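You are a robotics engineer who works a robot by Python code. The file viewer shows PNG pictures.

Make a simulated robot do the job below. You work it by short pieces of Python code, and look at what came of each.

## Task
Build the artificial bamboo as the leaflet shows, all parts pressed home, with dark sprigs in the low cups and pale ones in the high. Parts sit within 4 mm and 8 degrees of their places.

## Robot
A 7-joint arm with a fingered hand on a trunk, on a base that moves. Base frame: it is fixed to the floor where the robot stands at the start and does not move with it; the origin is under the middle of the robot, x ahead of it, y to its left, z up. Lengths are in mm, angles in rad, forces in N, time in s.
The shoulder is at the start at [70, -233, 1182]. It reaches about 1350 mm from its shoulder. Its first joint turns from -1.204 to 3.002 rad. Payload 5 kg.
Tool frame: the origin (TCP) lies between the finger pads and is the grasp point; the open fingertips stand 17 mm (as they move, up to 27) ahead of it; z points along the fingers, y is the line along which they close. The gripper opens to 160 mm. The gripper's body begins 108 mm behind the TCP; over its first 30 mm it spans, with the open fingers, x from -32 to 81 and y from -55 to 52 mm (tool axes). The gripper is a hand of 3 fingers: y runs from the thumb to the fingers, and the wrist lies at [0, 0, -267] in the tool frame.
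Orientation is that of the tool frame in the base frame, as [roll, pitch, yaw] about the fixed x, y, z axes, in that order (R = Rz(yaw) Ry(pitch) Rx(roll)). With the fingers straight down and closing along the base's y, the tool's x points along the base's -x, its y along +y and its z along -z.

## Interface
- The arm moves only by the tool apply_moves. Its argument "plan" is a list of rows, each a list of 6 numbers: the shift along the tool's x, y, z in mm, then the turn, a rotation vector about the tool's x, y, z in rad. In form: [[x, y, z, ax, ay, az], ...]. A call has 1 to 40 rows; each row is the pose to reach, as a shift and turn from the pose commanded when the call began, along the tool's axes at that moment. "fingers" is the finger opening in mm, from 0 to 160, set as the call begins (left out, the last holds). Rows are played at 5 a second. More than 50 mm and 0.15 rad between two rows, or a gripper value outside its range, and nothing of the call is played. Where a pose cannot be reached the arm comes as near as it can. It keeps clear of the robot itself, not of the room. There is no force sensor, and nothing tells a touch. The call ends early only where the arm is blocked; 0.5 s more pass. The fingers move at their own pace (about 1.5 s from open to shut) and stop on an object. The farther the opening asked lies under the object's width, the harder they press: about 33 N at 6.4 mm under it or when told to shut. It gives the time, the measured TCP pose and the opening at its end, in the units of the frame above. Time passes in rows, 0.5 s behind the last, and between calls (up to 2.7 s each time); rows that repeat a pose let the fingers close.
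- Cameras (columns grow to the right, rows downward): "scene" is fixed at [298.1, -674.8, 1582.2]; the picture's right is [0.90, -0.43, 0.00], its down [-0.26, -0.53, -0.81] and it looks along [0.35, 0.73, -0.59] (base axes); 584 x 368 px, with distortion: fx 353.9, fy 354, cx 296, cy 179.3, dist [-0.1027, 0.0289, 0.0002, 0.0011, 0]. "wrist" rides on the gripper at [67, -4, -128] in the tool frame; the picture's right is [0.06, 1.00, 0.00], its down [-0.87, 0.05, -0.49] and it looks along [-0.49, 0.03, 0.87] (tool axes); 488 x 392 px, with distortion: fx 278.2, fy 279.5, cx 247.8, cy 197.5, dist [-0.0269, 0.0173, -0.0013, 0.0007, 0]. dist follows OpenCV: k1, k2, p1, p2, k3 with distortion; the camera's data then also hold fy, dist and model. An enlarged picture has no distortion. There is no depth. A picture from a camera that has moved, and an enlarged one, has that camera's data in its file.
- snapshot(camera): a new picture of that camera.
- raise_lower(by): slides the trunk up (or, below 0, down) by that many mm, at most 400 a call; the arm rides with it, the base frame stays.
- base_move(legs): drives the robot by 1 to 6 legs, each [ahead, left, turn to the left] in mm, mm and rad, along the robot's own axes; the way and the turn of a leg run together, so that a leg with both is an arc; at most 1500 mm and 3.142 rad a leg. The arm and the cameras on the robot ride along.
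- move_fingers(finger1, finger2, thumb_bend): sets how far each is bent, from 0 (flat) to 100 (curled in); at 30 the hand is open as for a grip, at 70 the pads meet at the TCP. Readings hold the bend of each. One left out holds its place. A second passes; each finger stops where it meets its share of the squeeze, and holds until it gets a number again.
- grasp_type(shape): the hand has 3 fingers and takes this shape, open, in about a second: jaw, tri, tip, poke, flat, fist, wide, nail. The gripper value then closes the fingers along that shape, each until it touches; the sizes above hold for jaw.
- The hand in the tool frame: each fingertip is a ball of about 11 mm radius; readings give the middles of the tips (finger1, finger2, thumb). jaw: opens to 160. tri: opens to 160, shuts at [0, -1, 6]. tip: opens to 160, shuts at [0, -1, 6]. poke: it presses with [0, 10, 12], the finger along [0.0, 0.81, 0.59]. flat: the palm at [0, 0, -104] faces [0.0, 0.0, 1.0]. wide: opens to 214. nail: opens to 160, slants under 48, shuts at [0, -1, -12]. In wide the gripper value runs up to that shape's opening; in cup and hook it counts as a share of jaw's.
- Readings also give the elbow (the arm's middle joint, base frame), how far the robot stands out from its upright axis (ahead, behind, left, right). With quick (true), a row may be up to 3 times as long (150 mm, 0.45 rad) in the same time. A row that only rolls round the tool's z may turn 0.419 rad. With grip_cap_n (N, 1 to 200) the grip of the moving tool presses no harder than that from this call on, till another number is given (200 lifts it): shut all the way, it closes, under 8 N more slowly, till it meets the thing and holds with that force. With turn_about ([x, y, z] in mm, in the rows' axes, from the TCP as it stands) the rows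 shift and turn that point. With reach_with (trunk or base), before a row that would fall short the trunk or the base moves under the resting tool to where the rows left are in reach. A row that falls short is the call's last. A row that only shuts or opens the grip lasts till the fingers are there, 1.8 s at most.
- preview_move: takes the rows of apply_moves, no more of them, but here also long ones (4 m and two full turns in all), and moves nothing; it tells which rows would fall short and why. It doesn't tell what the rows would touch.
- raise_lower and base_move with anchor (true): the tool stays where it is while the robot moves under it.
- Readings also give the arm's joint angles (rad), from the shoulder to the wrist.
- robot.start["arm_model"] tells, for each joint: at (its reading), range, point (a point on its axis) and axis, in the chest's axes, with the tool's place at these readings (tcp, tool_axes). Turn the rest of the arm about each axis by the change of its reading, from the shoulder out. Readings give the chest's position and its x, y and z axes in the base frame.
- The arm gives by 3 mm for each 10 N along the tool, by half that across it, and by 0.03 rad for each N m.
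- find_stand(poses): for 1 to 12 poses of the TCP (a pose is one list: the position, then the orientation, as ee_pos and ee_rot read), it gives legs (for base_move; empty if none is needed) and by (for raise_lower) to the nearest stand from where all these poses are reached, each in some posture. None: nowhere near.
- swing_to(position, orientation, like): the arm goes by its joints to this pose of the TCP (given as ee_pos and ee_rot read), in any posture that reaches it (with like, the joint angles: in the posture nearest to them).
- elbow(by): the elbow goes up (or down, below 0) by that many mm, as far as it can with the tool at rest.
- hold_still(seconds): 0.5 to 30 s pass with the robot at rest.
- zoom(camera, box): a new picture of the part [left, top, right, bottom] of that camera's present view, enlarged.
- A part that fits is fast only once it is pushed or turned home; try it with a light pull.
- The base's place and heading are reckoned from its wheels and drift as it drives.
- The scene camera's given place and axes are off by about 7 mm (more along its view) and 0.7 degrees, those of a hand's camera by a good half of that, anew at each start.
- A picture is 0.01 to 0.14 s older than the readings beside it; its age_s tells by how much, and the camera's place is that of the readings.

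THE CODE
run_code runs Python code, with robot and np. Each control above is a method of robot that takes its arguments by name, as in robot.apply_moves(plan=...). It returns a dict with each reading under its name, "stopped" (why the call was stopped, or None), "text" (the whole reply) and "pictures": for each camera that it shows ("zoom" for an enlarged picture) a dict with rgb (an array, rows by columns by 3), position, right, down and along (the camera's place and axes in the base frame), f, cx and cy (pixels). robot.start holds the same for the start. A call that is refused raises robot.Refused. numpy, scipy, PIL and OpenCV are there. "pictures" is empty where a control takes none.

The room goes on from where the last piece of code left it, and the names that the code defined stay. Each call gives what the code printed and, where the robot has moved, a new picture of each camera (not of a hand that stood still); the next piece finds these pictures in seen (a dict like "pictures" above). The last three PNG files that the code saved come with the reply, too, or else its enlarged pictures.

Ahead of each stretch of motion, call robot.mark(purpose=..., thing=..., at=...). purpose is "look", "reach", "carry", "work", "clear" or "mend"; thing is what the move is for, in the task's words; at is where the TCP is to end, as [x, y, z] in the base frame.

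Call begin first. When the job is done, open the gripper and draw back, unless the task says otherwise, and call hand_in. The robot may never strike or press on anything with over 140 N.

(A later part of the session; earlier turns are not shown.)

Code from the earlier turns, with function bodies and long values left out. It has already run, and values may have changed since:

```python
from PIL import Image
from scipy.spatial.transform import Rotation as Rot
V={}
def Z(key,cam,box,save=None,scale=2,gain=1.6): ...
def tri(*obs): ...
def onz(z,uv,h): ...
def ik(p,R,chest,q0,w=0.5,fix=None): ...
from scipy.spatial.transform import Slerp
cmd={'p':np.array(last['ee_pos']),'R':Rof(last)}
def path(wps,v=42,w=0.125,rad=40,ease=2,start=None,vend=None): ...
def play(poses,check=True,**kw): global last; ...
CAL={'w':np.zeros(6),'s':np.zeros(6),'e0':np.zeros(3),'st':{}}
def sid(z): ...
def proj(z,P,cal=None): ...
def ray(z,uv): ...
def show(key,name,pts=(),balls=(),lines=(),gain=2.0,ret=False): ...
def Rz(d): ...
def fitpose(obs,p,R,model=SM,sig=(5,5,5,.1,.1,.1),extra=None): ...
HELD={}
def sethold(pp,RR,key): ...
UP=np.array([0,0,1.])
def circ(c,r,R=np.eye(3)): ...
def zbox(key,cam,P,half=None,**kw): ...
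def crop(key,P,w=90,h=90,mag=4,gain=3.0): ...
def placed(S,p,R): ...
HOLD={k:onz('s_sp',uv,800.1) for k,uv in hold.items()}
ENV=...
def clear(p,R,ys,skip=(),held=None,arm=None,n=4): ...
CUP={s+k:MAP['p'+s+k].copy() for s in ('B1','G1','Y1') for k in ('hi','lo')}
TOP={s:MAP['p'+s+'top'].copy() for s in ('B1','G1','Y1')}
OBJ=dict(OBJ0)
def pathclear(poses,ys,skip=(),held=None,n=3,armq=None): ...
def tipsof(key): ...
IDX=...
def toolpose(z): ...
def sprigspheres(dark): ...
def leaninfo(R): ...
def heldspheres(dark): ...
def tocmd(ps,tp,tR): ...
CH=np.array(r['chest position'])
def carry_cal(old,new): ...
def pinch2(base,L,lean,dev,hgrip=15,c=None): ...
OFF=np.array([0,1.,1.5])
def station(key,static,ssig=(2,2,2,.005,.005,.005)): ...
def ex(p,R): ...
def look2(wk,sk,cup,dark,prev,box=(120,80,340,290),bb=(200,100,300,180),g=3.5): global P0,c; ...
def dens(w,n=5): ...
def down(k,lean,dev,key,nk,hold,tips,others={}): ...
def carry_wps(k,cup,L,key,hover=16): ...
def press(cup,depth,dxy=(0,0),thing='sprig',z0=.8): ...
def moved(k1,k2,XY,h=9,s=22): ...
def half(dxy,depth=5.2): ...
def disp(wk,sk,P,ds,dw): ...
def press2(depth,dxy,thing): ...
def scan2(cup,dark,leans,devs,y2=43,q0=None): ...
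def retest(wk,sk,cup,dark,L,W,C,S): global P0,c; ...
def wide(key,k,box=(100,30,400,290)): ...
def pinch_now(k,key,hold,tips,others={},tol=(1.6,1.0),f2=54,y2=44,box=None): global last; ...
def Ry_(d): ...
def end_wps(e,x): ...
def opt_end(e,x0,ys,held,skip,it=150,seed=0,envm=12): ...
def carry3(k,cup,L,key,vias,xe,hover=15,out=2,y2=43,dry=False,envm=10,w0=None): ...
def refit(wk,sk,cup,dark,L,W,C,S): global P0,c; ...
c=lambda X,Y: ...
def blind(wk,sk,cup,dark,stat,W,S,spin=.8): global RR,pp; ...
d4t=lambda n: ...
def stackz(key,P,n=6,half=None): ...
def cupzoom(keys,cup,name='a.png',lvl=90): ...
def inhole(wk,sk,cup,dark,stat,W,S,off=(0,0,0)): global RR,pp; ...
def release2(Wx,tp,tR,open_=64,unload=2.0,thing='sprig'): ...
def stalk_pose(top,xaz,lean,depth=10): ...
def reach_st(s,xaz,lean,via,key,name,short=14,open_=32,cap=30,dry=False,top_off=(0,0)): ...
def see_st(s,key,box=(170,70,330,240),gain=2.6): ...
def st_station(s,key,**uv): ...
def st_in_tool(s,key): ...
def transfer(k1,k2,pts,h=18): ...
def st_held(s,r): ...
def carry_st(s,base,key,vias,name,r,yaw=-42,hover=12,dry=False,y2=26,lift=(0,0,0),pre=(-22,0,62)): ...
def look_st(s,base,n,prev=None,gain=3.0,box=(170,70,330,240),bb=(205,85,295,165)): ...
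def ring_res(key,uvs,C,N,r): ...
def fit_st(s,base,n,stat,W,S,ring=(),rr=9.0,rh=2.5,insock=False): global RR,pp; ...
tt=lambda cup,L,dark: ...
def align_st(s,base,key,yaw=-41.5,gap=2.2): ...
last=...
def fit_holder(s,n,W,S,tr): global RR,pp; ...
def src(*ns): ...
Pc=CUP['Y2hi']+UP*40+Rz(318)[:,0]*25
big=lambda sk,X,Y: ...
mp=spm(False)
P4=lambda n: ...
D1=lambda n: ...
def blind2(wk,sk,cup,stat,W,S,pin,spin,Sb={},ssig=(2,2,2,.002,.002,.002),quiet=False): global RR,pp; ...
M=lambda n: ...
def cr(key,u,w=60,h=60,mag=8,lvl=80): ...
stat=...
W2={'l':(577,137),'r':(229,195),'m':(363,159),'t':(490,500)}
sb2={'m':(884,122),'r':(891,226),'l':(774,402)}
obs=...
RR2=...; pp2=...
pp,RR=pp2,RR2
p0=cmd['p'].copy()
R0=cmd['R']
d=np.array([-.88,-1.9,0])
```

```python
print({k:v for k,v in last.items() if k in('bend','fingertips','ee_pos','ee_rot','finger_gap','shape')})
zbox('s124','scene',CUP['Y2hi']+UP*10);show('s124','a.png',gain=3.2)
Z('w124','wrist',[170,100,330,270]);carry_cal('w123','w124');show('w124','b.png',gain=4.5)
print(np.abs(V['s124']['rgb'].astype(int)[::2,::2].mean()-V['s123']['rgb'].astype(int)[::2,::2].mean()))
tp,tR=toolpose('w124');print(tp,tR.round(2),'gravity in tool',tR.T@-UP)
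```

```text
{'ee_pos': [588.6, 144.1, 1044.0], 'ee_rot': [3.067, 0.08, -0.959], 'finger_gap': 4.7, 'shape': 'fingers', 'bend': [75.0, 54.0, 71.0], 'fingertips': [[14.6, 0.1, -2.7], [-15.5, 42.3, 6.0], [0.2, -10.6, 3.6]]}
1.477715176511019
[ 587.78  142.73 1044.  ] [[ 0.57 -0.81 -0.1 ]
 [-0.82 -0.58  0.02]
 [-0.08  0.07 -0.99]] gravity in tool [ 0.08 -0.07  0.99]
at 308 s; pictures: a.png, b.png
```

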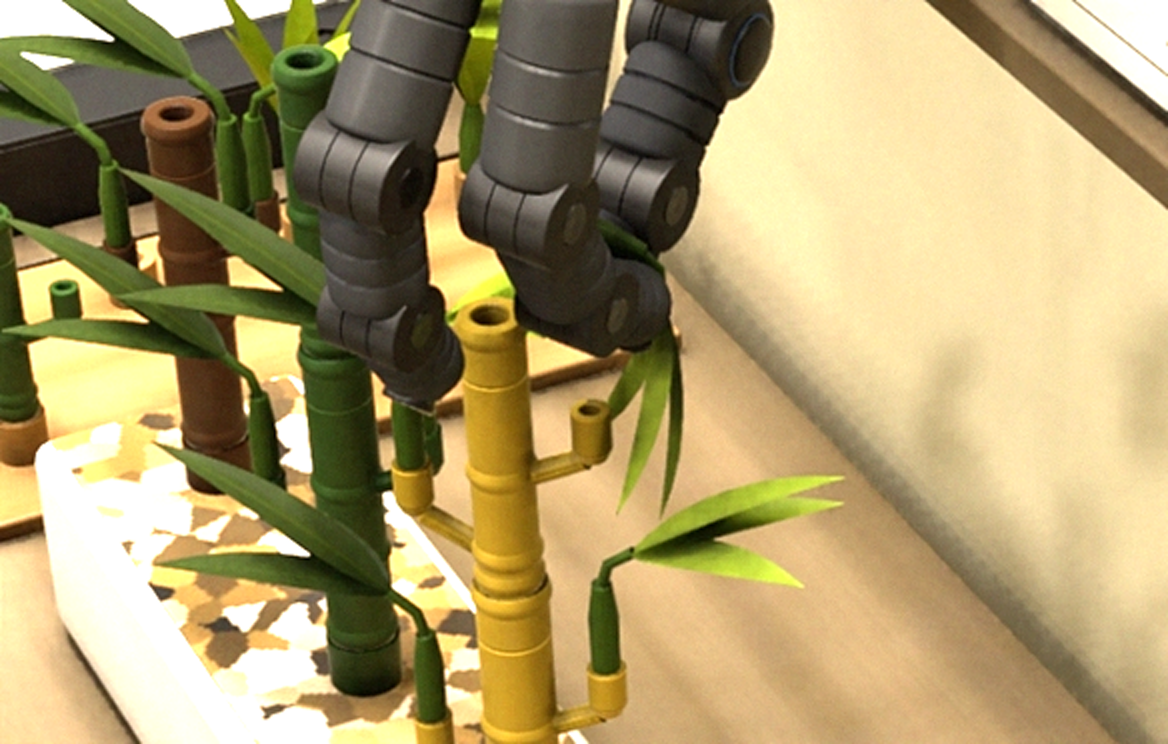

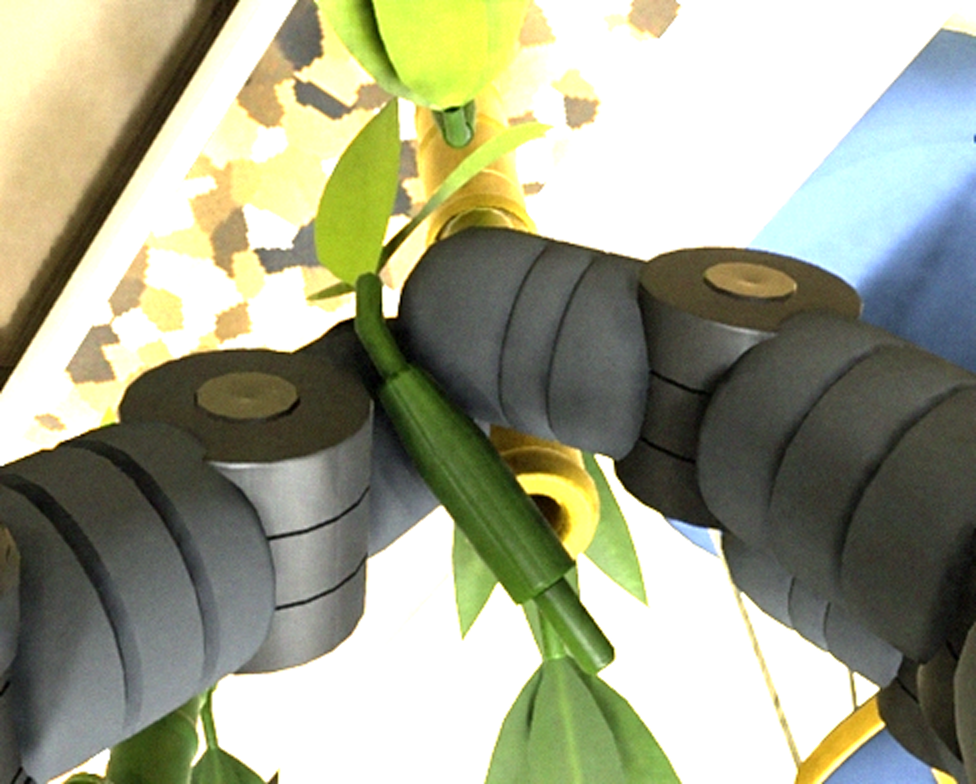

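```python
import itertools,contextlib,io
station('w123',[('w123',P4('l'),(511,35),4),('w123',P4('m'),(413,36),4),('w123',P4('r'),(325,75),4),('w123',P4('t'),(467,295),3),('w123b',TOP['Y2'],(537,602),4),('w123',D1('b'),(534,641),5)],ssig=(2,2,2,.002,.002,.002))
carry_cal('w123','w124');tp,tR=toolpose('w124')
best=[]
tw=[(395,98),(549,127),(307,296)];ts_=[(620,513),(663,515)]
for pw_ in itertools.permutations('lrm'):
    for ps_ in itertools.permutations('lrm',2):
        obs=[('w124','t',(402,380),3),('w124','h',(545,582),3),('w124','peg',(597,657),3),('w124','b',(368,280),5),('s124','t',(645,248),2)]+[('w124',n,u,4) for n,u in zip(pw_,tw)]+[('s124',n,u,2) for n,u in zip(ps_,ts_)]
        R0_=Rz(340)@Rot.from_euler('y',115,degrees=True).as_matrix()
        with contextlib.redirect_stdout(io.StringIO()): a,b=fitpose(obs,tp+UP*30,R0_,mp,sig=(50,50,50,2,2,2))
        e=sum(np.sum(((proj(o[0],a+b@mp[o[1]])-o[2])/o[3])**2) for o in obs);best.append((e,pw_,ps_,a,b,obs))
best.sort(key=lambda x:x[0]);print([(round(x[0]),x[1],x[2]) for x in best[:3]])
e,_,_,a,b,obs=best[0];pp,RR=fitpose(obs,a,b,mp,sig=(50,50,50,2,2,2));sethold(pp,RR,'w124')
print(HELD['R'].round(2))
for n in mp: print(n,(HELD['p']+HELD['R']@mp[n]).round(1),(pp+RR@mp[n]).round(1))
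show('s124','a.png',gain=3.2,pts=[pp+RR@v for v in mp.values()]);show('w124','b.png',gain=4.5,pts=[pp+RR@v for v in mp.values()],balls=tipsof('w124'))
print(clear(tp,tR,(1,43,-10),held=heldspheres(False),skip=('p1',),n=6))
```

```text
cam [-1.73  1.32  0.87] [-0.04  0.08 -0.18] [1.8, 0.5, 2.2, -1.2, 2.2, -1.0, 0.2, 1.3, -1.6, 0.5, -1.0, -1.4]
[(190, ('m', 'l', 'r'), ('l', 'm')), (1155, ('m', 'l', 'r'), ('m', 'l')), (1607, ('m', 'l', 'r'), ('r', 'm'))]
fit [ 582.53  142.38 1069.43] tilt [ 47.37 -11.01] yaw 165.7 sd [0.28 0.28 0.38] [0.29 0.29 0.64] res [-1.  -3.8  1.8  3.8 -1.3 -0.1  0.1  0.6  0.   2.4 -6.  -0.2 -2.3  2.2  9.2 -2.9 -2.  -1.7  1.7 -0.5]
[[-0.33 -0.66  0.67]
 [ 0.28 -0.75 -0.6 ]
 [ 0.9  -0.01  0.43]]
h [ -4.5   7.2 -23.9] [ 582.5  142.4 1069.4]
t [ 13.7  -9.2 -12.1] [ 604.9  137.2 1055.1]
b [ 17.9 -13.1  -0.4] [ 609.3  136.3 1042.9]
l [20.7  7.5 49.5] [588.9 123.1 994.6]
r [ -3.1 -19.4  49. ] [597.3 158.1 994.9]
m [ 20.9 -17.   63.5] [607.5 137.3 978.8]
peg [ -9.6  11.7 -27.2] [ 576.2  143.8 1073.4]
[(1.9, 'held', 'p4'), (3.5, 'held', 'Y2'), (7.0, 'th', 'Y2'), (14.3, 'th', 'p3'), (17.9, 'f2', 'Y2'), (19.6, 'f1', 'Y2')]
at 308 s; pictures: a.png, b.png
```

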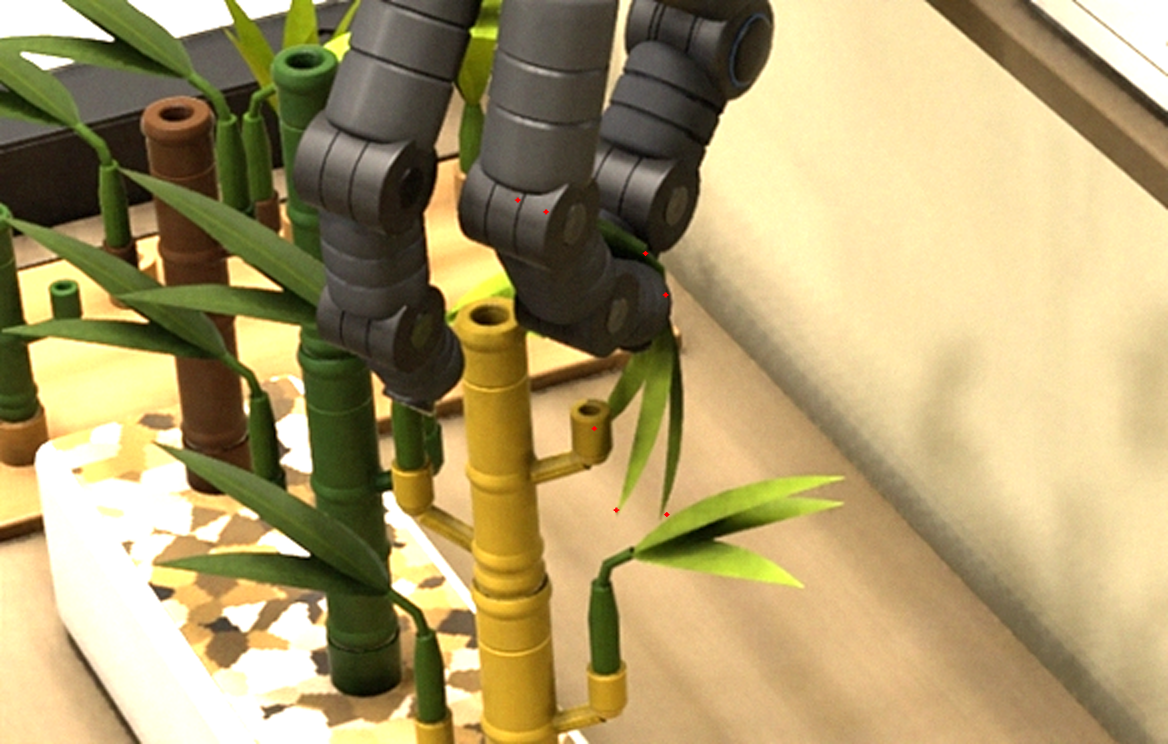

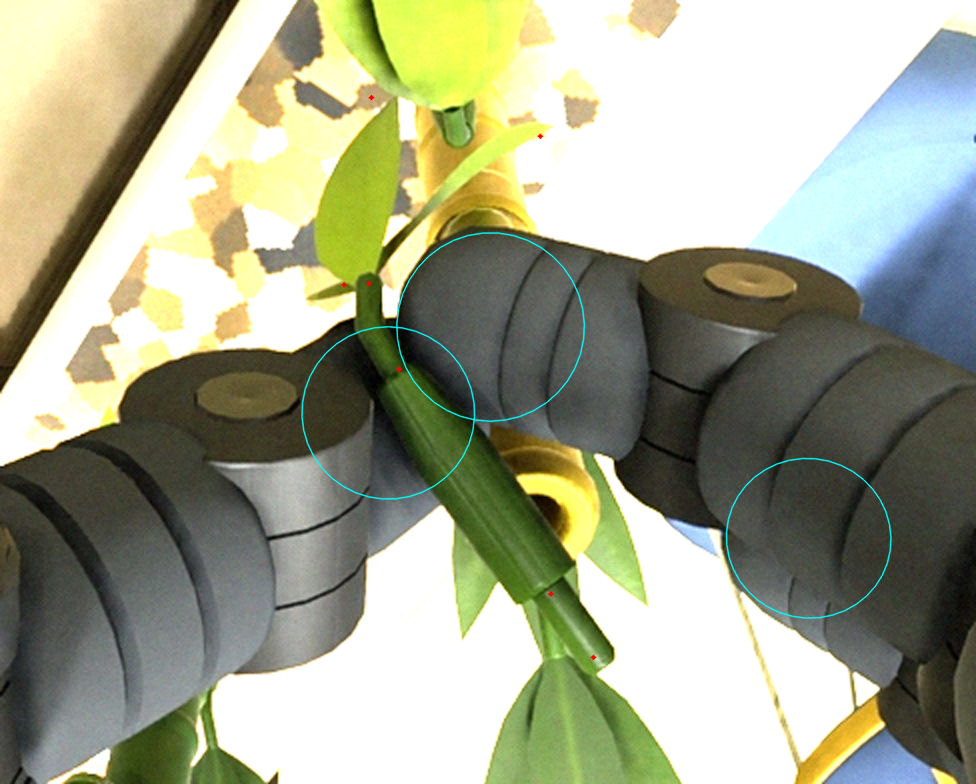

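```python
for n,uw,us in (('m',(396,96),(662,517)),('l',(551,126),(619,514))):
    a,r_=tri(('w124',uw),('s124',us));S4=OBJ['p4'];print(n,a,r_,(np.linalg.norm(S4[:,:3]-a,axis=1)-S4[:,3]).min())
Z('w124z','wrist',[195,95,275,160]);carry_cal('w124','w124z');show('w124z','b.png',gain=2.2)
Image.fromarray(np.hstack([cr('s124',(655,510),w=60,h=60,mag=12,lvl=140),cr('s124',(630,270),w=60,h=60,mag=12,lvl=70)])).save('a.png')
Z('w124y','wrist',[195,145,275,210]);carry_cal('w124','w124y');Image.fromarray(cr('w124y',(488,392),w=488,h=392,mag=2,lvl=60)).save('c.png')
```

```text
m [605.08 134.45 980.47] [0.08 0.08] 0.7636495080312065
l [588.73 120.97 994.68] [0.13 0.13] 14.677298841068602
at 308 s; pictures: b.png, a.png, c.png
```

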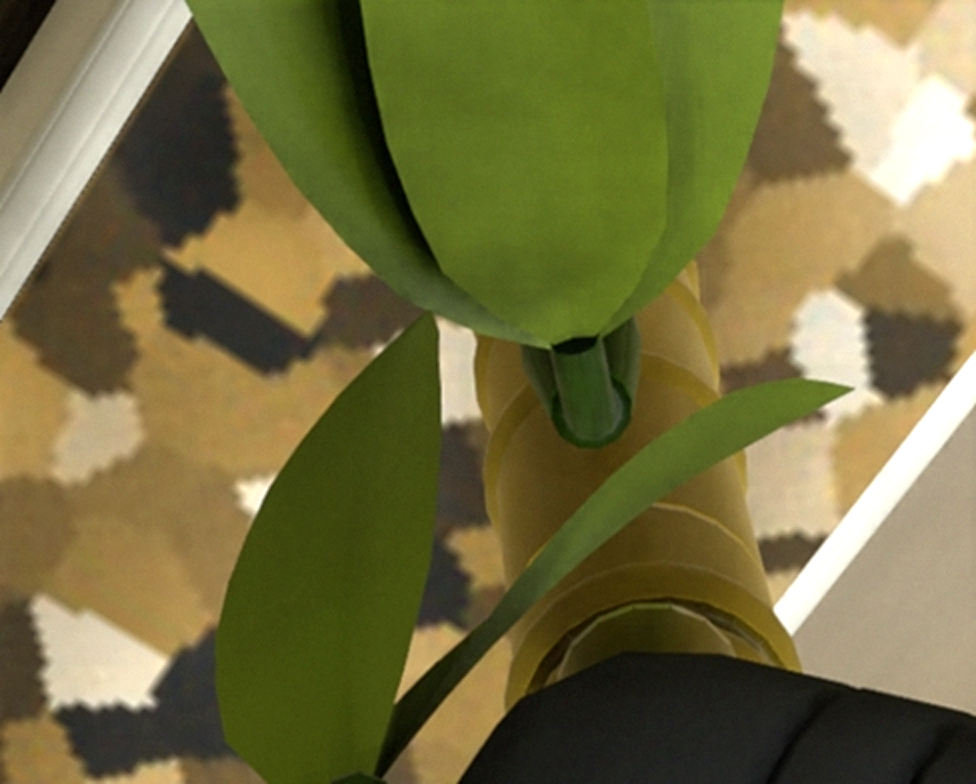

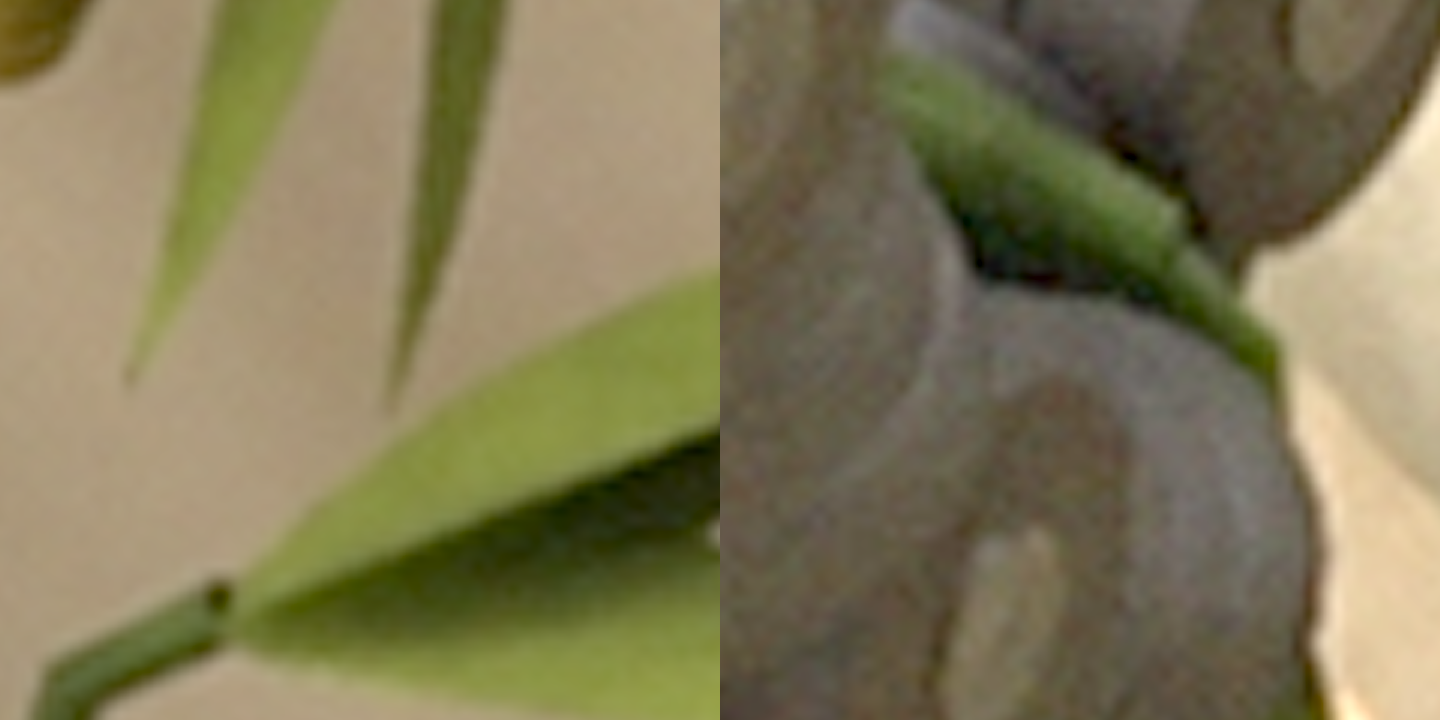

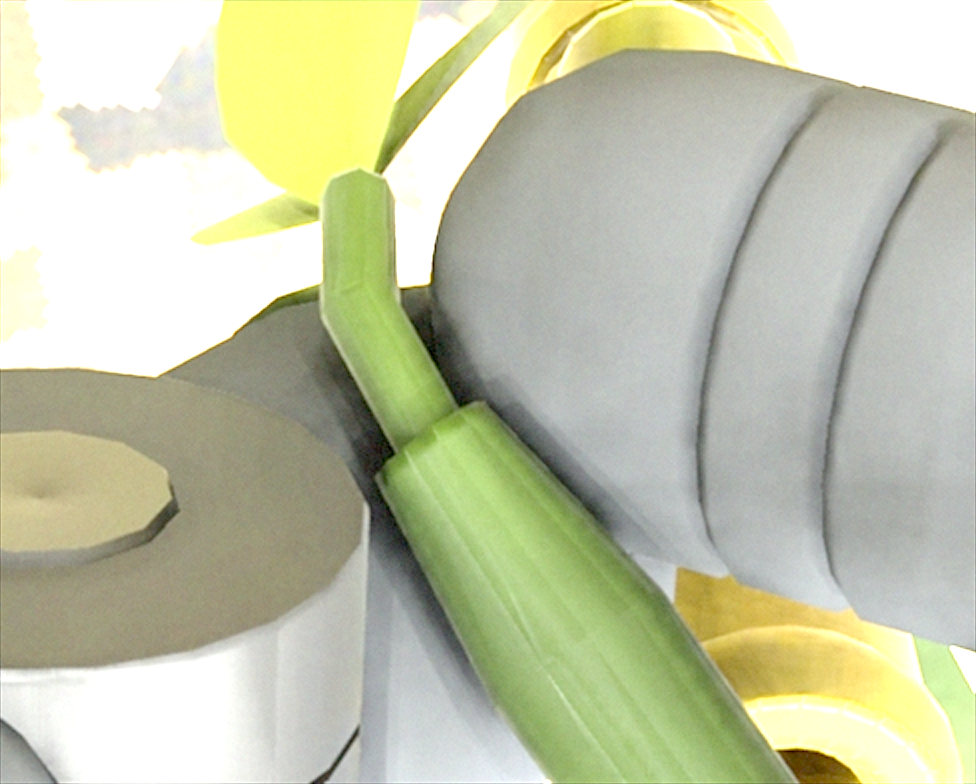

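```python
HINV=dict(HELD)
for k in IDX:
    if k not in ('d2','p2'): OBJ['h_'+k]=np.array([[*(HOLD[k]-UP*z),6.] for z in (4,9)])
OBJ.pop('p1',None)
print({k:np.round(v[0,:3]).tolist() for k,v in OBJ.items() if not k.startswith('h_')})
for nm,uv in (('corner',(217,357)),('corner',(82,151)),('corner',(489,197))):
    o,d=ray('s_spC',np.array(uv)*2+.5);print(o+d*((788.3-o[2])/d[2]))
tp,tR=toolpose('w124');fw=tR@HELD['R'][:,2];AZ0=np.degrees(np.arctan2(fw[1],fw[0]));print(AZ0)
ZB=788.3
def tripod(peg,az):
    R=Rz(az)@Rot.from_euler('y',42.4,degrees=True).as_matrix();return np.array([peg[0],peg[1],ZB+1.2])-R@mp['peg'],R
def regrip(b,Rb,lean=6,dev=37,h=16):
    p,R=pinch2(np.zeros(3),0,lean,dev,h);return b+Rb@p,Rb@R
b_,R_=tripod((0,0),0);print({n:(b_+R_@v-[0,0,ZB]).round(1).tolist() for n,v in mp.items()})
res=[]
for az in (200,215,230,250,270):
    for X in range(500,600,10):
        for Y in range(-190,-30,10):
            b_,R_=tripod((X,Y),az);Rh=Rz(az-AZ0)@tR;f_=Rz(az)[:,0]
            tl=b_+R_@mp['t']+UP*6-Rh@(HINV['p']+HINV['R']@mp['t'])
            g=regrip(b_,R_)
            c1=[x for x in clear(tl,Rh,(22,43,-23),n=12) if x[2]!='table'][0];c2=[x for x in clear(*g,(22,44,-23),n=12) if x[2]!='table'][0]
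            S_=placed(sprigspheres(False)[3:],b_,R_);c3=min((np.linalg.norm(S_[:,None,:3]-T[None,:,:3],axis=2)-S_[:,3:]-T[None,:,3]).min() for T in OBJ.values())
            edge=min((b_+R_@mp[n]+f_*35)[0]-(452-.11*((b_+R_@mp[n])[1]+20)) for n in 'lrm')
            res.append((min(c1[0],c2[0],c3,edge),az,X,Y,c1,c2,round(c3,1),round(edge,1)))
for az in (200,215,230,250,270):
    r_=max([x for x in res if x[1]==az],key=lambda x:x[0]);b_,R_=tripod(r_[2:4],az);g=regrip(b_,R_);q,e,pts=ik(*g,CH,np.array([2.46,1.24,-2.12,2.21,-1.13,.27,1.]),w=1)
    print(r_,leaninfo(g[1]),q.round(2),round(e,1),clear(*g,(22,44,-23),arm=pts,n=4))
```

```text
{'p2': [650.0, 6.0, 790.0], 'p3': [583.0, 253.0, 1031.0], 'd1': [553.0, 170.0, 993.0], 'd2': [658.0, -61.0, 790.0], 'd3': [547.0, 285.0, 1007.0], 'p4': [590.0, 138.0, 939.0], 'p5': [583.0, 253.0, 945.0], 'p6': [576.0, 368.0, 959.0], 'd4': [552.0, 170.0, 915.0], 'd5': [547.0, 285.0, 921.0], 'd6': [541.0, 400.0, 935.0], 'B1': [559.0, 384.0, 855.0], 'G1': [565.0, 269.0, 855.0], 'Y1': [570.0, 154.0, 856.0], 'G2': [565.0, 269.0, 965.0], 'Y2': [571.0, 154.0, 958.0], 'G3': [528.0, 520.0, 805.0]}
[ 493.3  -250.55  788.3 ]
[465.26  15.91 788.3 ]
[ 809.25 -215.55  788.3 ]
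-13.089574798571924
{'h': [5.1, 0.0, 6.8], 't': [23.4, 0.0, 26.8], 'b': [36.2, 0.0, 29.0], 'l': [80.5, -18.0, 3.7], 'r': [80.5, 18.0, 3.7], 'm': [98.9, 0.0, 15.3], 'peg': [0.0, 0.0, 1.2]}
(-5.2, 200, 590, -70, (-5.2, 'f2', 'p2'), (-3.3, 'f2', 'd2'), np.float64(10.3), np.float64(3.0)) (48, 202) [ 2.41  1.4  -2.14  2.38 -0.95 -0.19  1.24] 0.0 [(-3.3, 'f2', 'd2'), (0.8, 'th', 'table'), (4.5, 'th', 'h_p4'), (9.0, 'f2', 'p2')]
(0.0, 215, 590, -190, (0.0, 'th', 'h_d4'), (1.9, 'th', 'h_d4'), np.float64(4.1), np.float64(3.4)) (48, 217) [ 2.45  1.61 -2.13  2.13 -1.01  0.2   0.68] 0.0 [(0.8, 'th', 'table'), (1.9, 'th', 'h_d4'), (12.6, 'f1', 'table'), (17.1, 'f1', 'h_d4')]
(np.float64(3.5548107616079037), 230, 590, -190, (5.6, 'th', 'h_d4'), (8.0, 'th', 'h_d4'), np.float64(3.6), np.float64(24.9)) (48, 232) [ 2.43  1.56 -2.16  1.99 -1.    0.44  0.42] 0.0 [(0.8, 'th', 'table'), (8.0, 'th', 'h_d4'), (12.6, 'f1', 'h_d4'), (12.6, 'f1', 'table')]
(np.float64(6.1349604323220355), 250, 590, -170, (7.2, 'f2', 'h_p4'), (14.7, 'th', 'h_d4'), np.float64(6.1), np.float64(57.4)) (48, 252) [ 2.39  1.41 -2.22  1.84 -1.    0.73  0.11] 0.0 [(0.8, 'th', 'table'), (12.6, 'f1', 'table'), (14.7, 'th', 'h_d4'), (19.5, 'f1', 'h_p4')]
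(np.float64(13.543325254928334), 270, 510, -180, (26.4, 'th', 'h_d4'), (17.4, 'th', 'h_d4'), np.float64(51.4), np.float64(13.5)) (48, 272) [ 2.44  1.38 -2.28  1.79 -1.27  0.96 -0.34] 0.0 [(0.8, 'th', 'table'), (12.6, 'f1', 'table'), (17.4, 'th', 'h_d4'), (40.4, 'f2', 'table')]
at 308 s; pictures: none, as the robot has not moved
```

```python
def onboard(P): return min(P[0]-(465.3-.1052*(P[1]-15.9)),P[1]-(-250.5+.111*(P[0]-493)))
b_,R_=tripod((510,-110),275)
for lean in (-5,0,5):
    for dev in (22,30,38):
        for h in (16,18):
            g=regrip(b_,R_,lean,dev,h);p,R=pinch2(CUP['Y2hi'],318,lean,dev,h)
            print(lean,dev,h,leaninfo(g[1]),clear(*g,(22,44,-23),n=3),clear(*g,(8,44,-10),n=2),[x for x in clear(p,R,(8,43,-10),n=12) if x[2] in ENV][:1])
res=[]
for az in (265,275,285):
    for X in range(490,535,5):
        for Y in range(-140,-30,10):
            b_,R_=tripod((X,Y),az);Rh=Rz(az-AZ0)@tR;f_=Rz(az)[:,0]
            tl=b_+R_@mp['t']+UP*6-Rh@(HINV['p']+HINV['R']@mp['t'])
            g=regrip(b_,R_,0,30,17)
            c1=[x for x in clear(tl,Rh,(22,43,-23),n=12) if x[2]!='table'][0];c2=[x for x in clear(*g,(22,44,-23),n=12) if x[2]!='table'][0]
            edge=min(onboard(b_+R_@mp[n]+f_*s) for n in ('l','r','m','peg') for s in (0,35))
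            res.append((round(min(c1[0],c2[0],edge),1),az,X,Y,c1,c2,round(edge,1)))
for r_ in sorted(res,key=lambda x:-x[0])[:6]: print(r_)
```

```text
-5 22 16 (37, 274) [(6.1, 'th', 'table'), (7.4, 'f1', 'table'), (11.5, 'th', 'h_p4')] [(6.9, 'f1', 'table'), (9.0, 'th', 'table')] [(49.2, 'th', 'shelf')]
-5 22 18 (37, 274) [(7.6, 'th', 'table'), (8.9, 'f1', 'table'), (12.4, 'th', 'h_p4')] [(8.4, 'f1', 'table'), (10.5, 'th', 'table')] [(49.0, 'th', 'shelf')]
-5 30 16 (37, 276) [(3.8, 'th', 'table'), (9.5, 'f1', 'table'), (9.7, 'th', 'h_p4')] [(7.8, 'th', 'table'), (7.9, 'f1', 'table')] [(41.6, 'th', 'shelf')]
-5 30 18 (37, 276) [(5.3, 'th', 'table'), (10.7, 'th', 'h_p4'), (11.0, 'f1', 'table')] [(9.3, 'th', 'table'), (9.3, 'f1', 'table')] [(41.3, 'th', 'shelf')]
-5 38 16 (37, 277) [(1.6, 'th', 'table'), (9.1, 'th', 'h_p4'), (11.6, 'f1', 'table')] [(6.6, 'th', 'table'), (8.9, 'f1', 'table')] [(34.0, 'th', 'shelf')]
-5 38 18 (37, 277) [(3.1, 'th', 'table'), (10.1, 'th', 'h_p4'), (13.1, 'f1', 'table')] [(8.1, 'th', 'table'), (10.3, 'f1', 'table')] [(33.3, 'th', 'shelf')]
0 22 16 (42, 277) [(5.6, 'th', 'table'), (8.0, 'f1', 'table'), (9.8, 'th', 'h_p4')] [(6.7, 'f1', 'table'), (9.0, 'th', 'table')] [(41.0, 'cam', 'shelf')]
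0 22 18 (42, 277) [(7.1, 'th', 'table'), (9.5, 'f1', 'table'), (10.7, 'th', 'h_p4')] [(8.2, 'f1', 'table'), (10.5, 'th', 'table')] [(42.3, 'cam', 'shelf')]
0 30 16 (42, 277) [(3.3, 'th', 'table'), (8.3, 'th', 'h_p4'), (10.1, 'f1', 'table')] [(7.7, 'f1', 'table'), (7.8, 'th', 'table')] [(36.2, 'th', 'shelf')]
0 30 18 (42, 277) [(4.8, 'th', 'table'), (9.3, 'th', 'h_p4'), (11.6, 'f1', 'table')] [(9.2, 'f1', 'table'), (9.3, 'th', 'table')] [(35.8, 'th', 'shelf')]
0 38 16 (42, 277) [(1.1, 'th', 'table'), (8.1, 'th', 'h_p4'), (10.5, 'th', 'h_d4')] [(6.6, 'th', 'table'), (8.7, 'f1', 'table')] [(28.2, 'th', 'shelf')]
0 38 18 (42, 277) [(2.6, 'th', 'table'), (9.0, 'th', 'h_p4'), (11.3, 'th', 'h_d4')] [(8.1, 'th', 'table'), (10.2, 'f1', 'table')] [(27.8, 'th', 'shelf')]
5 22 16 (47, 278) [(5.1, 'th', 'table'), (7.0, 'th', 'h_p4'), (8.5, 'f1', 'table')] [(6.6, 'f1', 'table'), (9.0, 'th', 'table')] [(29.9, 'cam', 'shelf')]
5 22 18 (47, 278) [(6.6, 'th', 'table'), (8.8, 'th', 'h_p4'), (10.0, 'f1', 'table')] [(8.0, 'f1', 'table'), (10.5, 'th', 'table')] [(31.3, 'cam', 'shelf')]
5 30 16 (47, 278) [(2.8, 'th', 'table'), (6.3, 'th', 'h_p4'), (10.7, 'f1', 'table')] [(7.5, 'f1', 'table'), (7.8, 'th', 'table')] [(29.3, 'th', 'shelf')]
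5 30 18 (47, 278) [(4.3, 'th', 'table'), (7.8, 'th', 'h_p4'), (12.2, 'f1', 'table')] [(9.0, 'f1', 'table'), (9.3, 'th', 'table')] [(29.3, 'th', 'shelf')]
5 38 16 (47, 277) [(0.6, 'th', 'table'), (4.4, 'th', 'h_d4'), (6.9, 'th', 'h_p4')] [(6.6, 'th', 'table'), (7.0, 'th', 'h_d4')] [(21.7, 'th', 'shelf')]
5 38 18 (47, 277) [(2.1, 'th', 'table'), (5.0, 'th', 'h_d4'), (8.0, 'th', 'h_p4')] [(7.6, 'th', 'h_d4'), (8.1, 'th', 'table')] [(21.7, 'th', 'shelf')]
(14.2, 285, 500, -70, (19.1, 'th', 'd2'), (14.2, 'th', 'h_d1'), np.float64(20.4))
(14.0, 285, 495, -70, (22.9, 'th', 'd2'), (14.0, 'th', 'h_p4'), np.float64(15.4))
(13.3, 285, 495, -60, (18.5, 'th', 'd2'), (13.3, 'th', 'h_d1'), np.float64(16.5))
(11.6, 285, 490, -50, (17.3, 'th', 'd2'), (11.6, 'th', 'h_d1'), np.float64(12.5))
(np.float64(11.5), 285, 490, -60, (22.8, 'th', 'd2'), (16.7, 'th', 'h_d1'), np.float64(11.5))
(11.2, 285, 510, -80, (17.3, 'th', 'h_d1'), (11.2, 'th', 'h_p4'), np.float64(29.4))
at 308 s; pictures: none, as the robot has not moved
```

```python
tp,tR=toolpose('w124');hs=heldspheres(False)
W=[(tp+[0,0,25],tR,5),(tp+[-4,-2,62],tR,9)]
print(pathclear(path(W,start=(tp,tR),v=4,ease=3)[2:],(1,43,-10),held=hs,n=6,armq=np.array(last['joint angles'])))
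robot.mark(purpose='mend',thing='pale sprig',at=list(W[-1][0]))
play(tocmd(path(W,start=(tp,tR),ease=3),tp,tR))
Z('w125','wrist',[170,100,330,270]);zbox('s125','scene',CUP['Y2hi']+UP*40)
Image.fromarray(np.hstack([show('w124','',gain=4,ret=True),show('w125','',gain=4,ret=True)])).save('b.png');show('s125','a.png',gain=3.2)
```

```text
[(4.3, 'held', 'Y2'), (4.4, 'held', 'p4'), (9.5, 'th', 'Y2'), (15.4, 'th', 'p3'), (20.5, 'f2', 'Y2'), (22.9, 'f1', 'Y2')]
t 311.1 n 13 ee [584.1, 142.6, 1105.4] err [-2.1  2.6  0.6] [-0.01 -0.09 -0.19] gap 4.6 tips [[14.6, 0.1, -2.7], [-15.5, 42.3, 6.0], [0.2, -10.6, 3.6]] q [ 2.77  0.2  -2.48  1.54 -1.31  1.26 -1.3 ] stop None
at 311 s; pictures: scene, wrist, b.png, a.png
```

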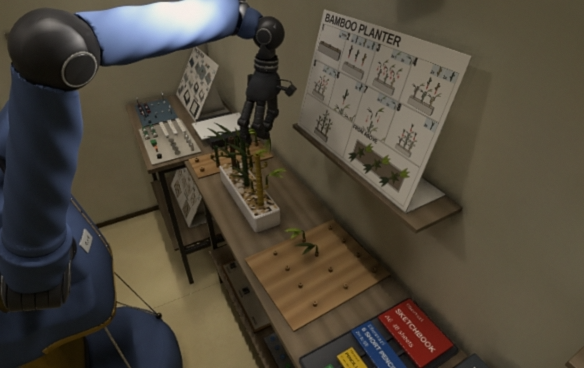

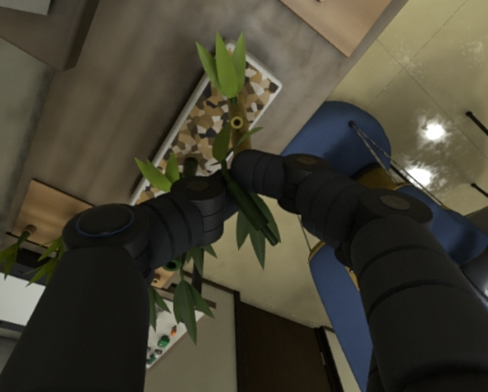

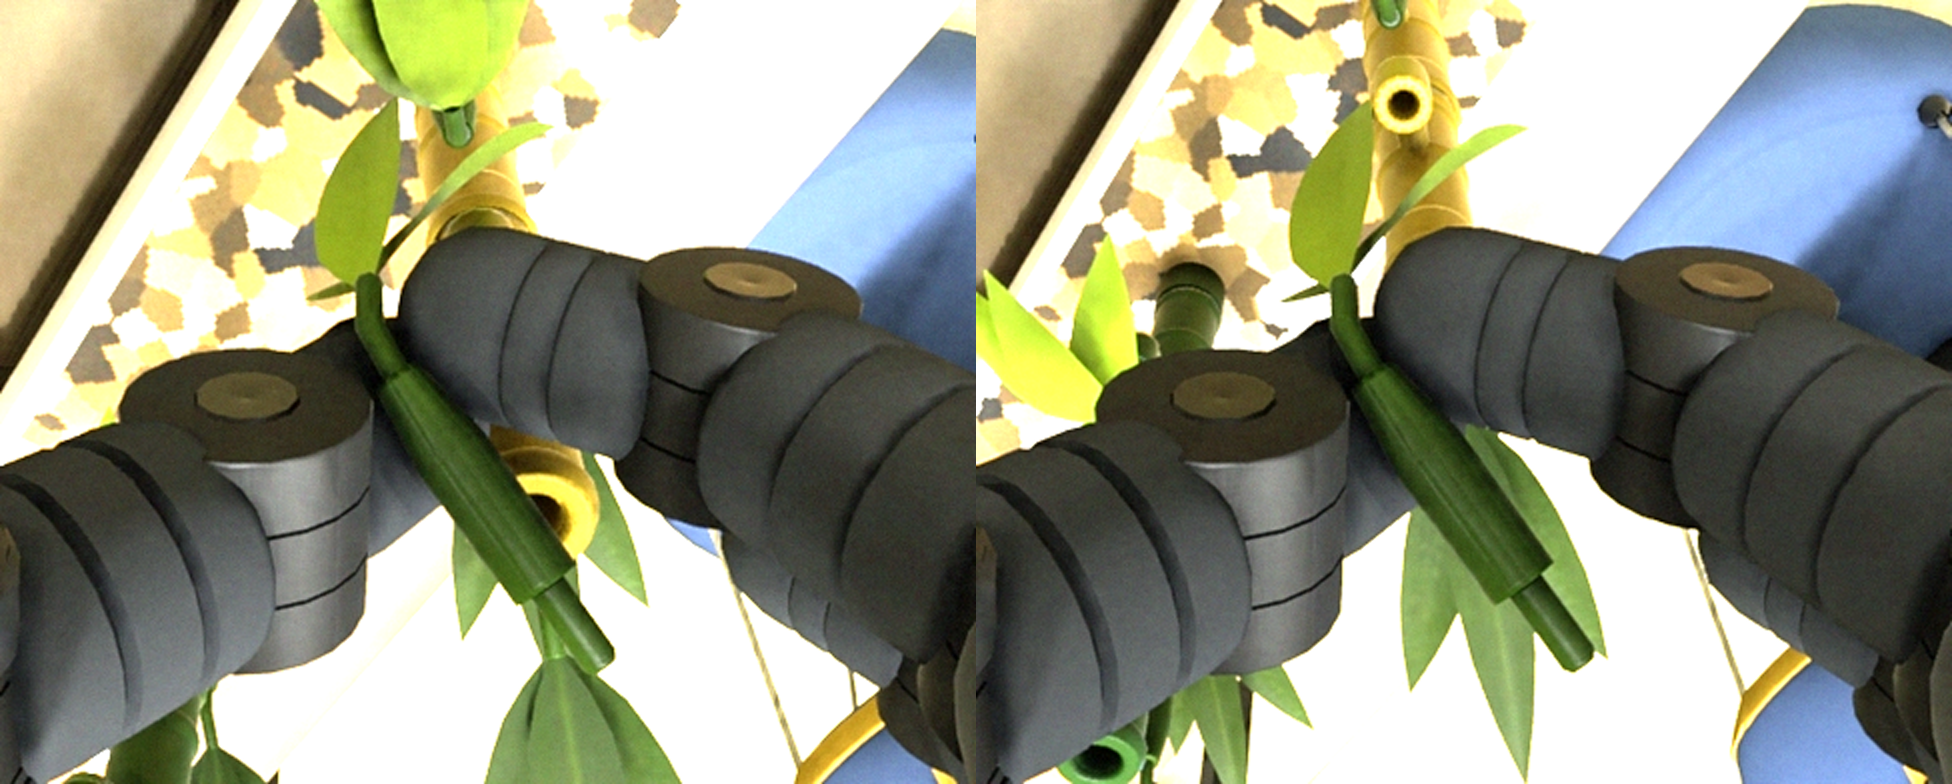

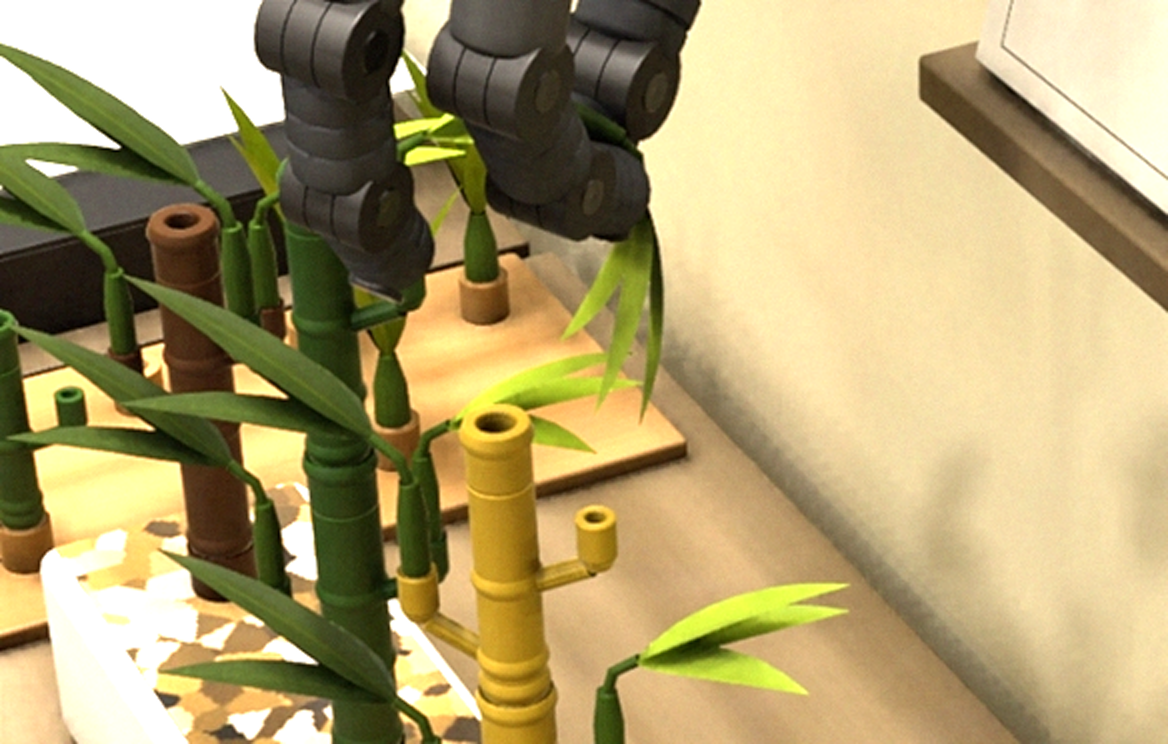

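```python
Z('w125w','wrist',[100,10,400,270]);Z('w125c','wrist',[200,80,280,150])
CAL['st'][sid(V['w125'])]=np.zeros(6);tp,tR=toolpose('w125')
AZ=283;Rh=Rz(AZ-AZ0)@tR;fdir=Rz(AZ)[:,0];bT,RT=tripod((503,-66),AZ);tT=HINV['p']+HINV['R']@mp['t']
tend=bT+RT@mp['t']
hand_t=lambda back,h:np.r_[(tend+fdir*back)[:2],ZB+h]-Rh@tT
sl=Slerp([0,1],Rot.from_matrix([tR,Rh]));Rs_=lambda s:sl(s).as_matrix()
p_s=hand_t(92,76+12);print(p_s,p_s+Rh@(HINV['p']+HINV['R']@mp['m']))
W=[(np.array([548,80,1098.]),Rs_(.2)),(np.array([522,-20,1030.]),Rs_(.6)),(p_s+[0,8,35],Rs_(1.)),(p_s,Rh,12)]
ps=path(W,start=(tp,tR),v=22,w=.06,ease=4)
cl=pathclear(ps,(1,43,-10),held=hs,n=7,armq=np.array(last['joint angles']));print(len(ps),cl)
if min(d for d,h,e in cl if e!='table')>15:
    robot.mark(purpose='mend',thing='pale sprig',at=list(hand_t(0,32)))
    play(tocmd(ps,tp,tR))
    Z('w126','wrist',[170,100,330,270]);Z('w126w','wrist',[0,0,488,392]);zbox('s126','scene',p_s-UP*30)
    show('w126w','b.png',gain=2.5,lines=[circ(HOLD[j],5.5,np.eye(3)) for j in IDX]);show('s126','a.png',gain=3.2);show('w126','c.png',gain=3.5)
```

```text
[ 527.21 -160.86  866.04] [ 530.33 -180.52  800.02]
27 [(10.8, 'held', 'table'), (20.8, 'held', 'Y2'), (29.6, 'th', 'shelf'), (30.3, 'held', 'h_p4'), (40.8, 'th', 'leaflet'), (41.4, 'cam', 'leaflet'), (42.4, 'held', 'h_d4')]
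t 316.8 n 27 ee [529.0, -159.3, 865.4] err [0.4 1.5 0.6] [ 0.05 -0.37  0.05] gap 4.6 tips [[14.6, 0.1, -2.7], [-15.5, 42.3, 6.0], [0.2, -10.6, 3.6]] q [ 2.7   0.93 -2.48  1.96 -1.36  0.66 -0.26] stop None
at 317 s; pictures: scene, wrist, b.png, a.png, c.png
```

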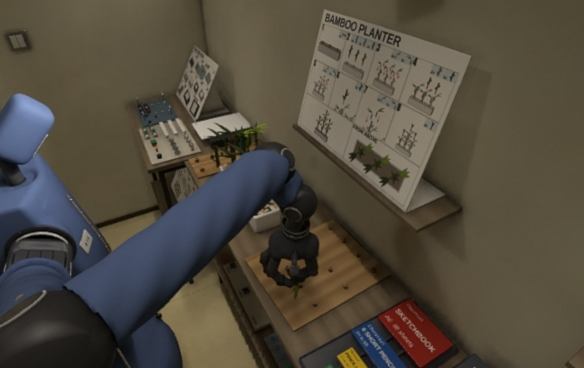

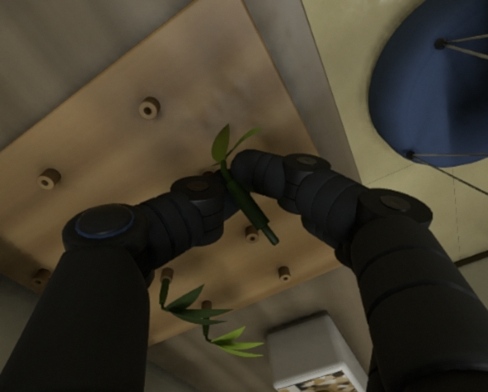

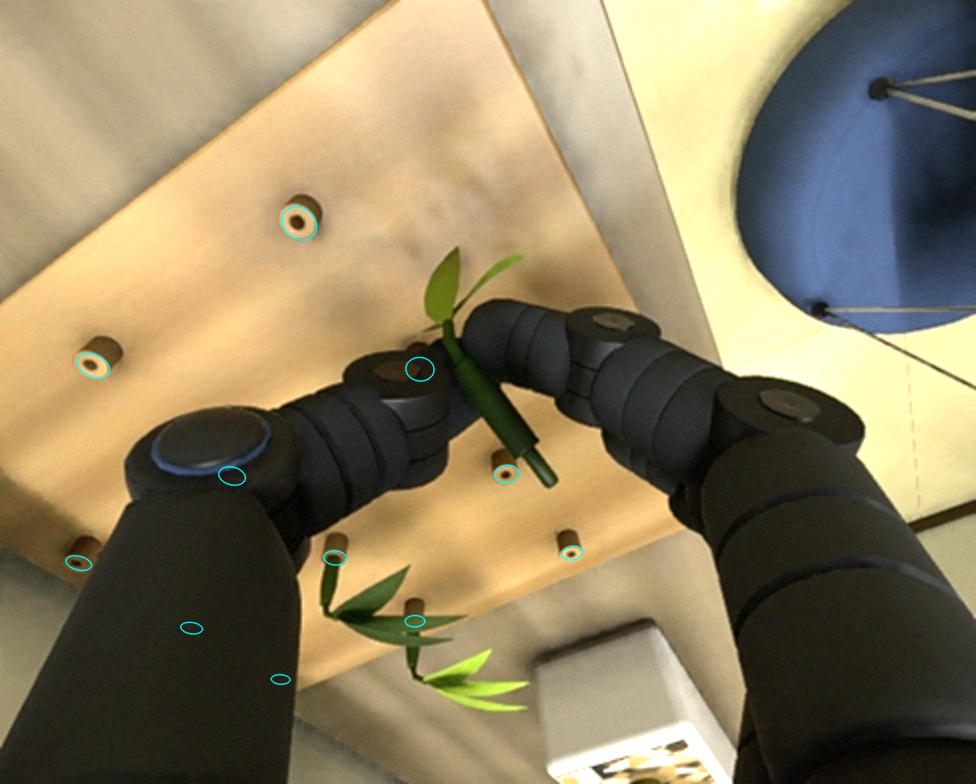

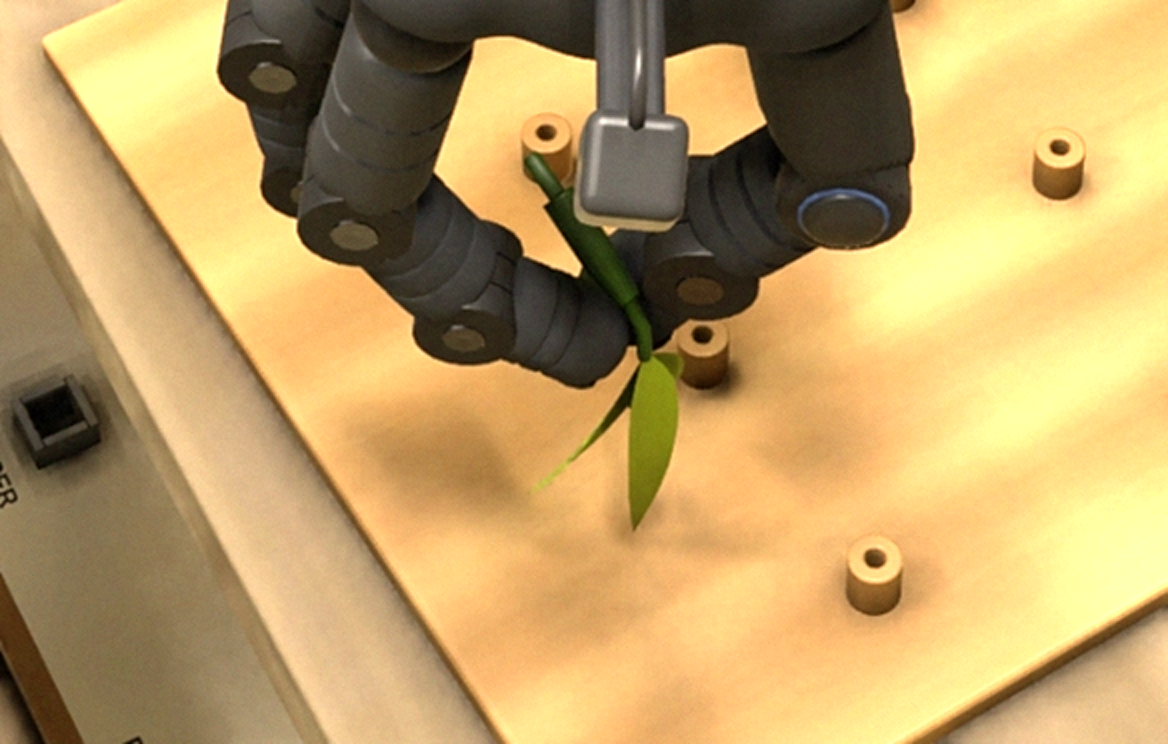

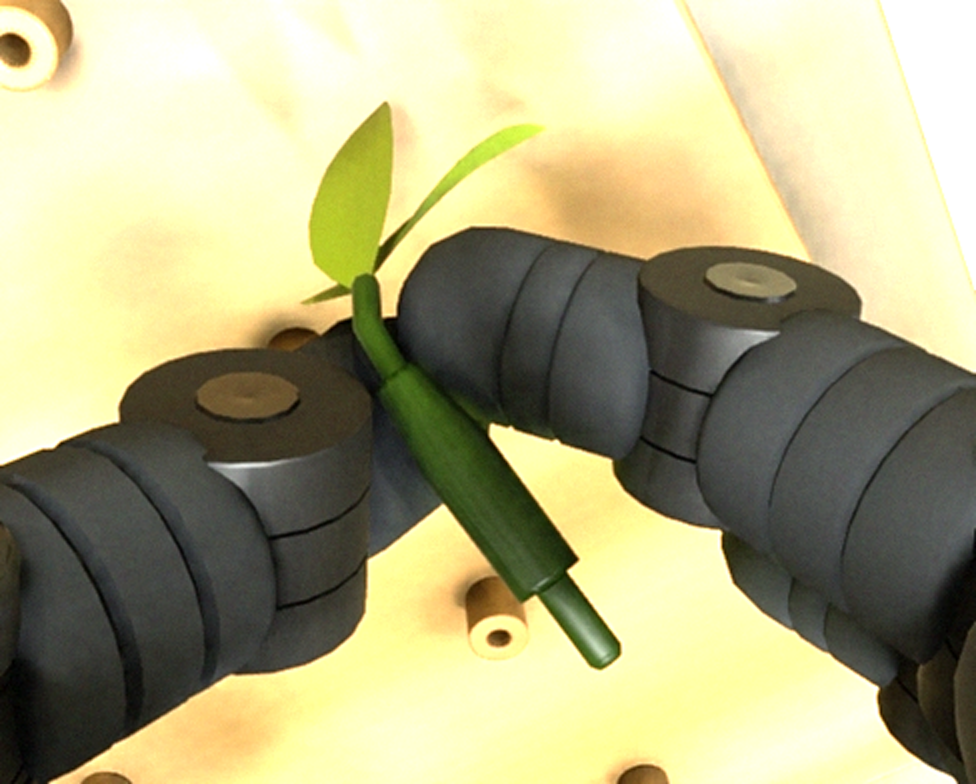

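```python
station('w126w',[('w126w',HOLD[j],u,1.5) for j,u in dict(d4=(297,222),d5=(90,365),d1=(506,475),p1=(571,553)).items()],ssig=(2,2,2,.002,.002,.002));carry_cal('w126w','w126')
for n,uw,us in (('m',(386,101),(636,531)),('l',(544,127),(531,495)),('t',(399,380),(628,298)),('peg',(603,655),(533,160))):
    a,r_=tri(('w126',uw),('s126',us));print(n,a-[0,0,ZB],r_)
tp,tR=toolpose('w126');print(tp,hand_t(92,88))
W=[(hand_t(88,78),Rh,6),(hand_t(58,70),Rh,8),(hand_t(36,59),Rh,8)]
ps=path(W,start=(tp,tR),ease=2);print(pathclear(ps,(1,43,-10),n=3))
play(tocmd(ps,tp,tR))
Z('w127','wrist',[130,60,350,270]);zbox('s127','scene',W[-1][0]-UP*20)
show('s127','a.png',gain=3);show('w127','b.png',gain=3.2)
```

```text
cam [-0.02  0.68 -0.83] [-0.    0.    0.02] [-0.1, 0.1, 0.1, 0.2, -0.2, -0.7, 0.2, 0.2]
m [ 530.65 -177.64   10.02] [0.51 0.51]
l [ 509.98 -169.65   25.31] [0.21 0.21]
t [ 530.09 -176.37   87.28] [0.17 0.17]
peg [ 521.99 -147.69  103.68] [0.25 0.25]
[ 528.31 -159.24  863.92] [ 527.21 -160.86  866.04]
[(32.3, 'th', 'table'), (36.9, 'f2', 'table'), (42.4, 'f1', 'table')]
t 319.8 n 11 ee [515.1, -106.3, 838.7] err [0.2 1.6 0.8] [-0.08 -0.1   0.14] gap 4.6 tips [[14.6, 0.1, -2.7], [-15.5, 42.3, 6.0], [0.2, -10.6, 3.6]] q [ 2.64  0.91 -2.43  2.05 -1.3   0.63 -0.1 ] stop None
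at 320 s; pictures: scene, wrist, a.png, b.png
```

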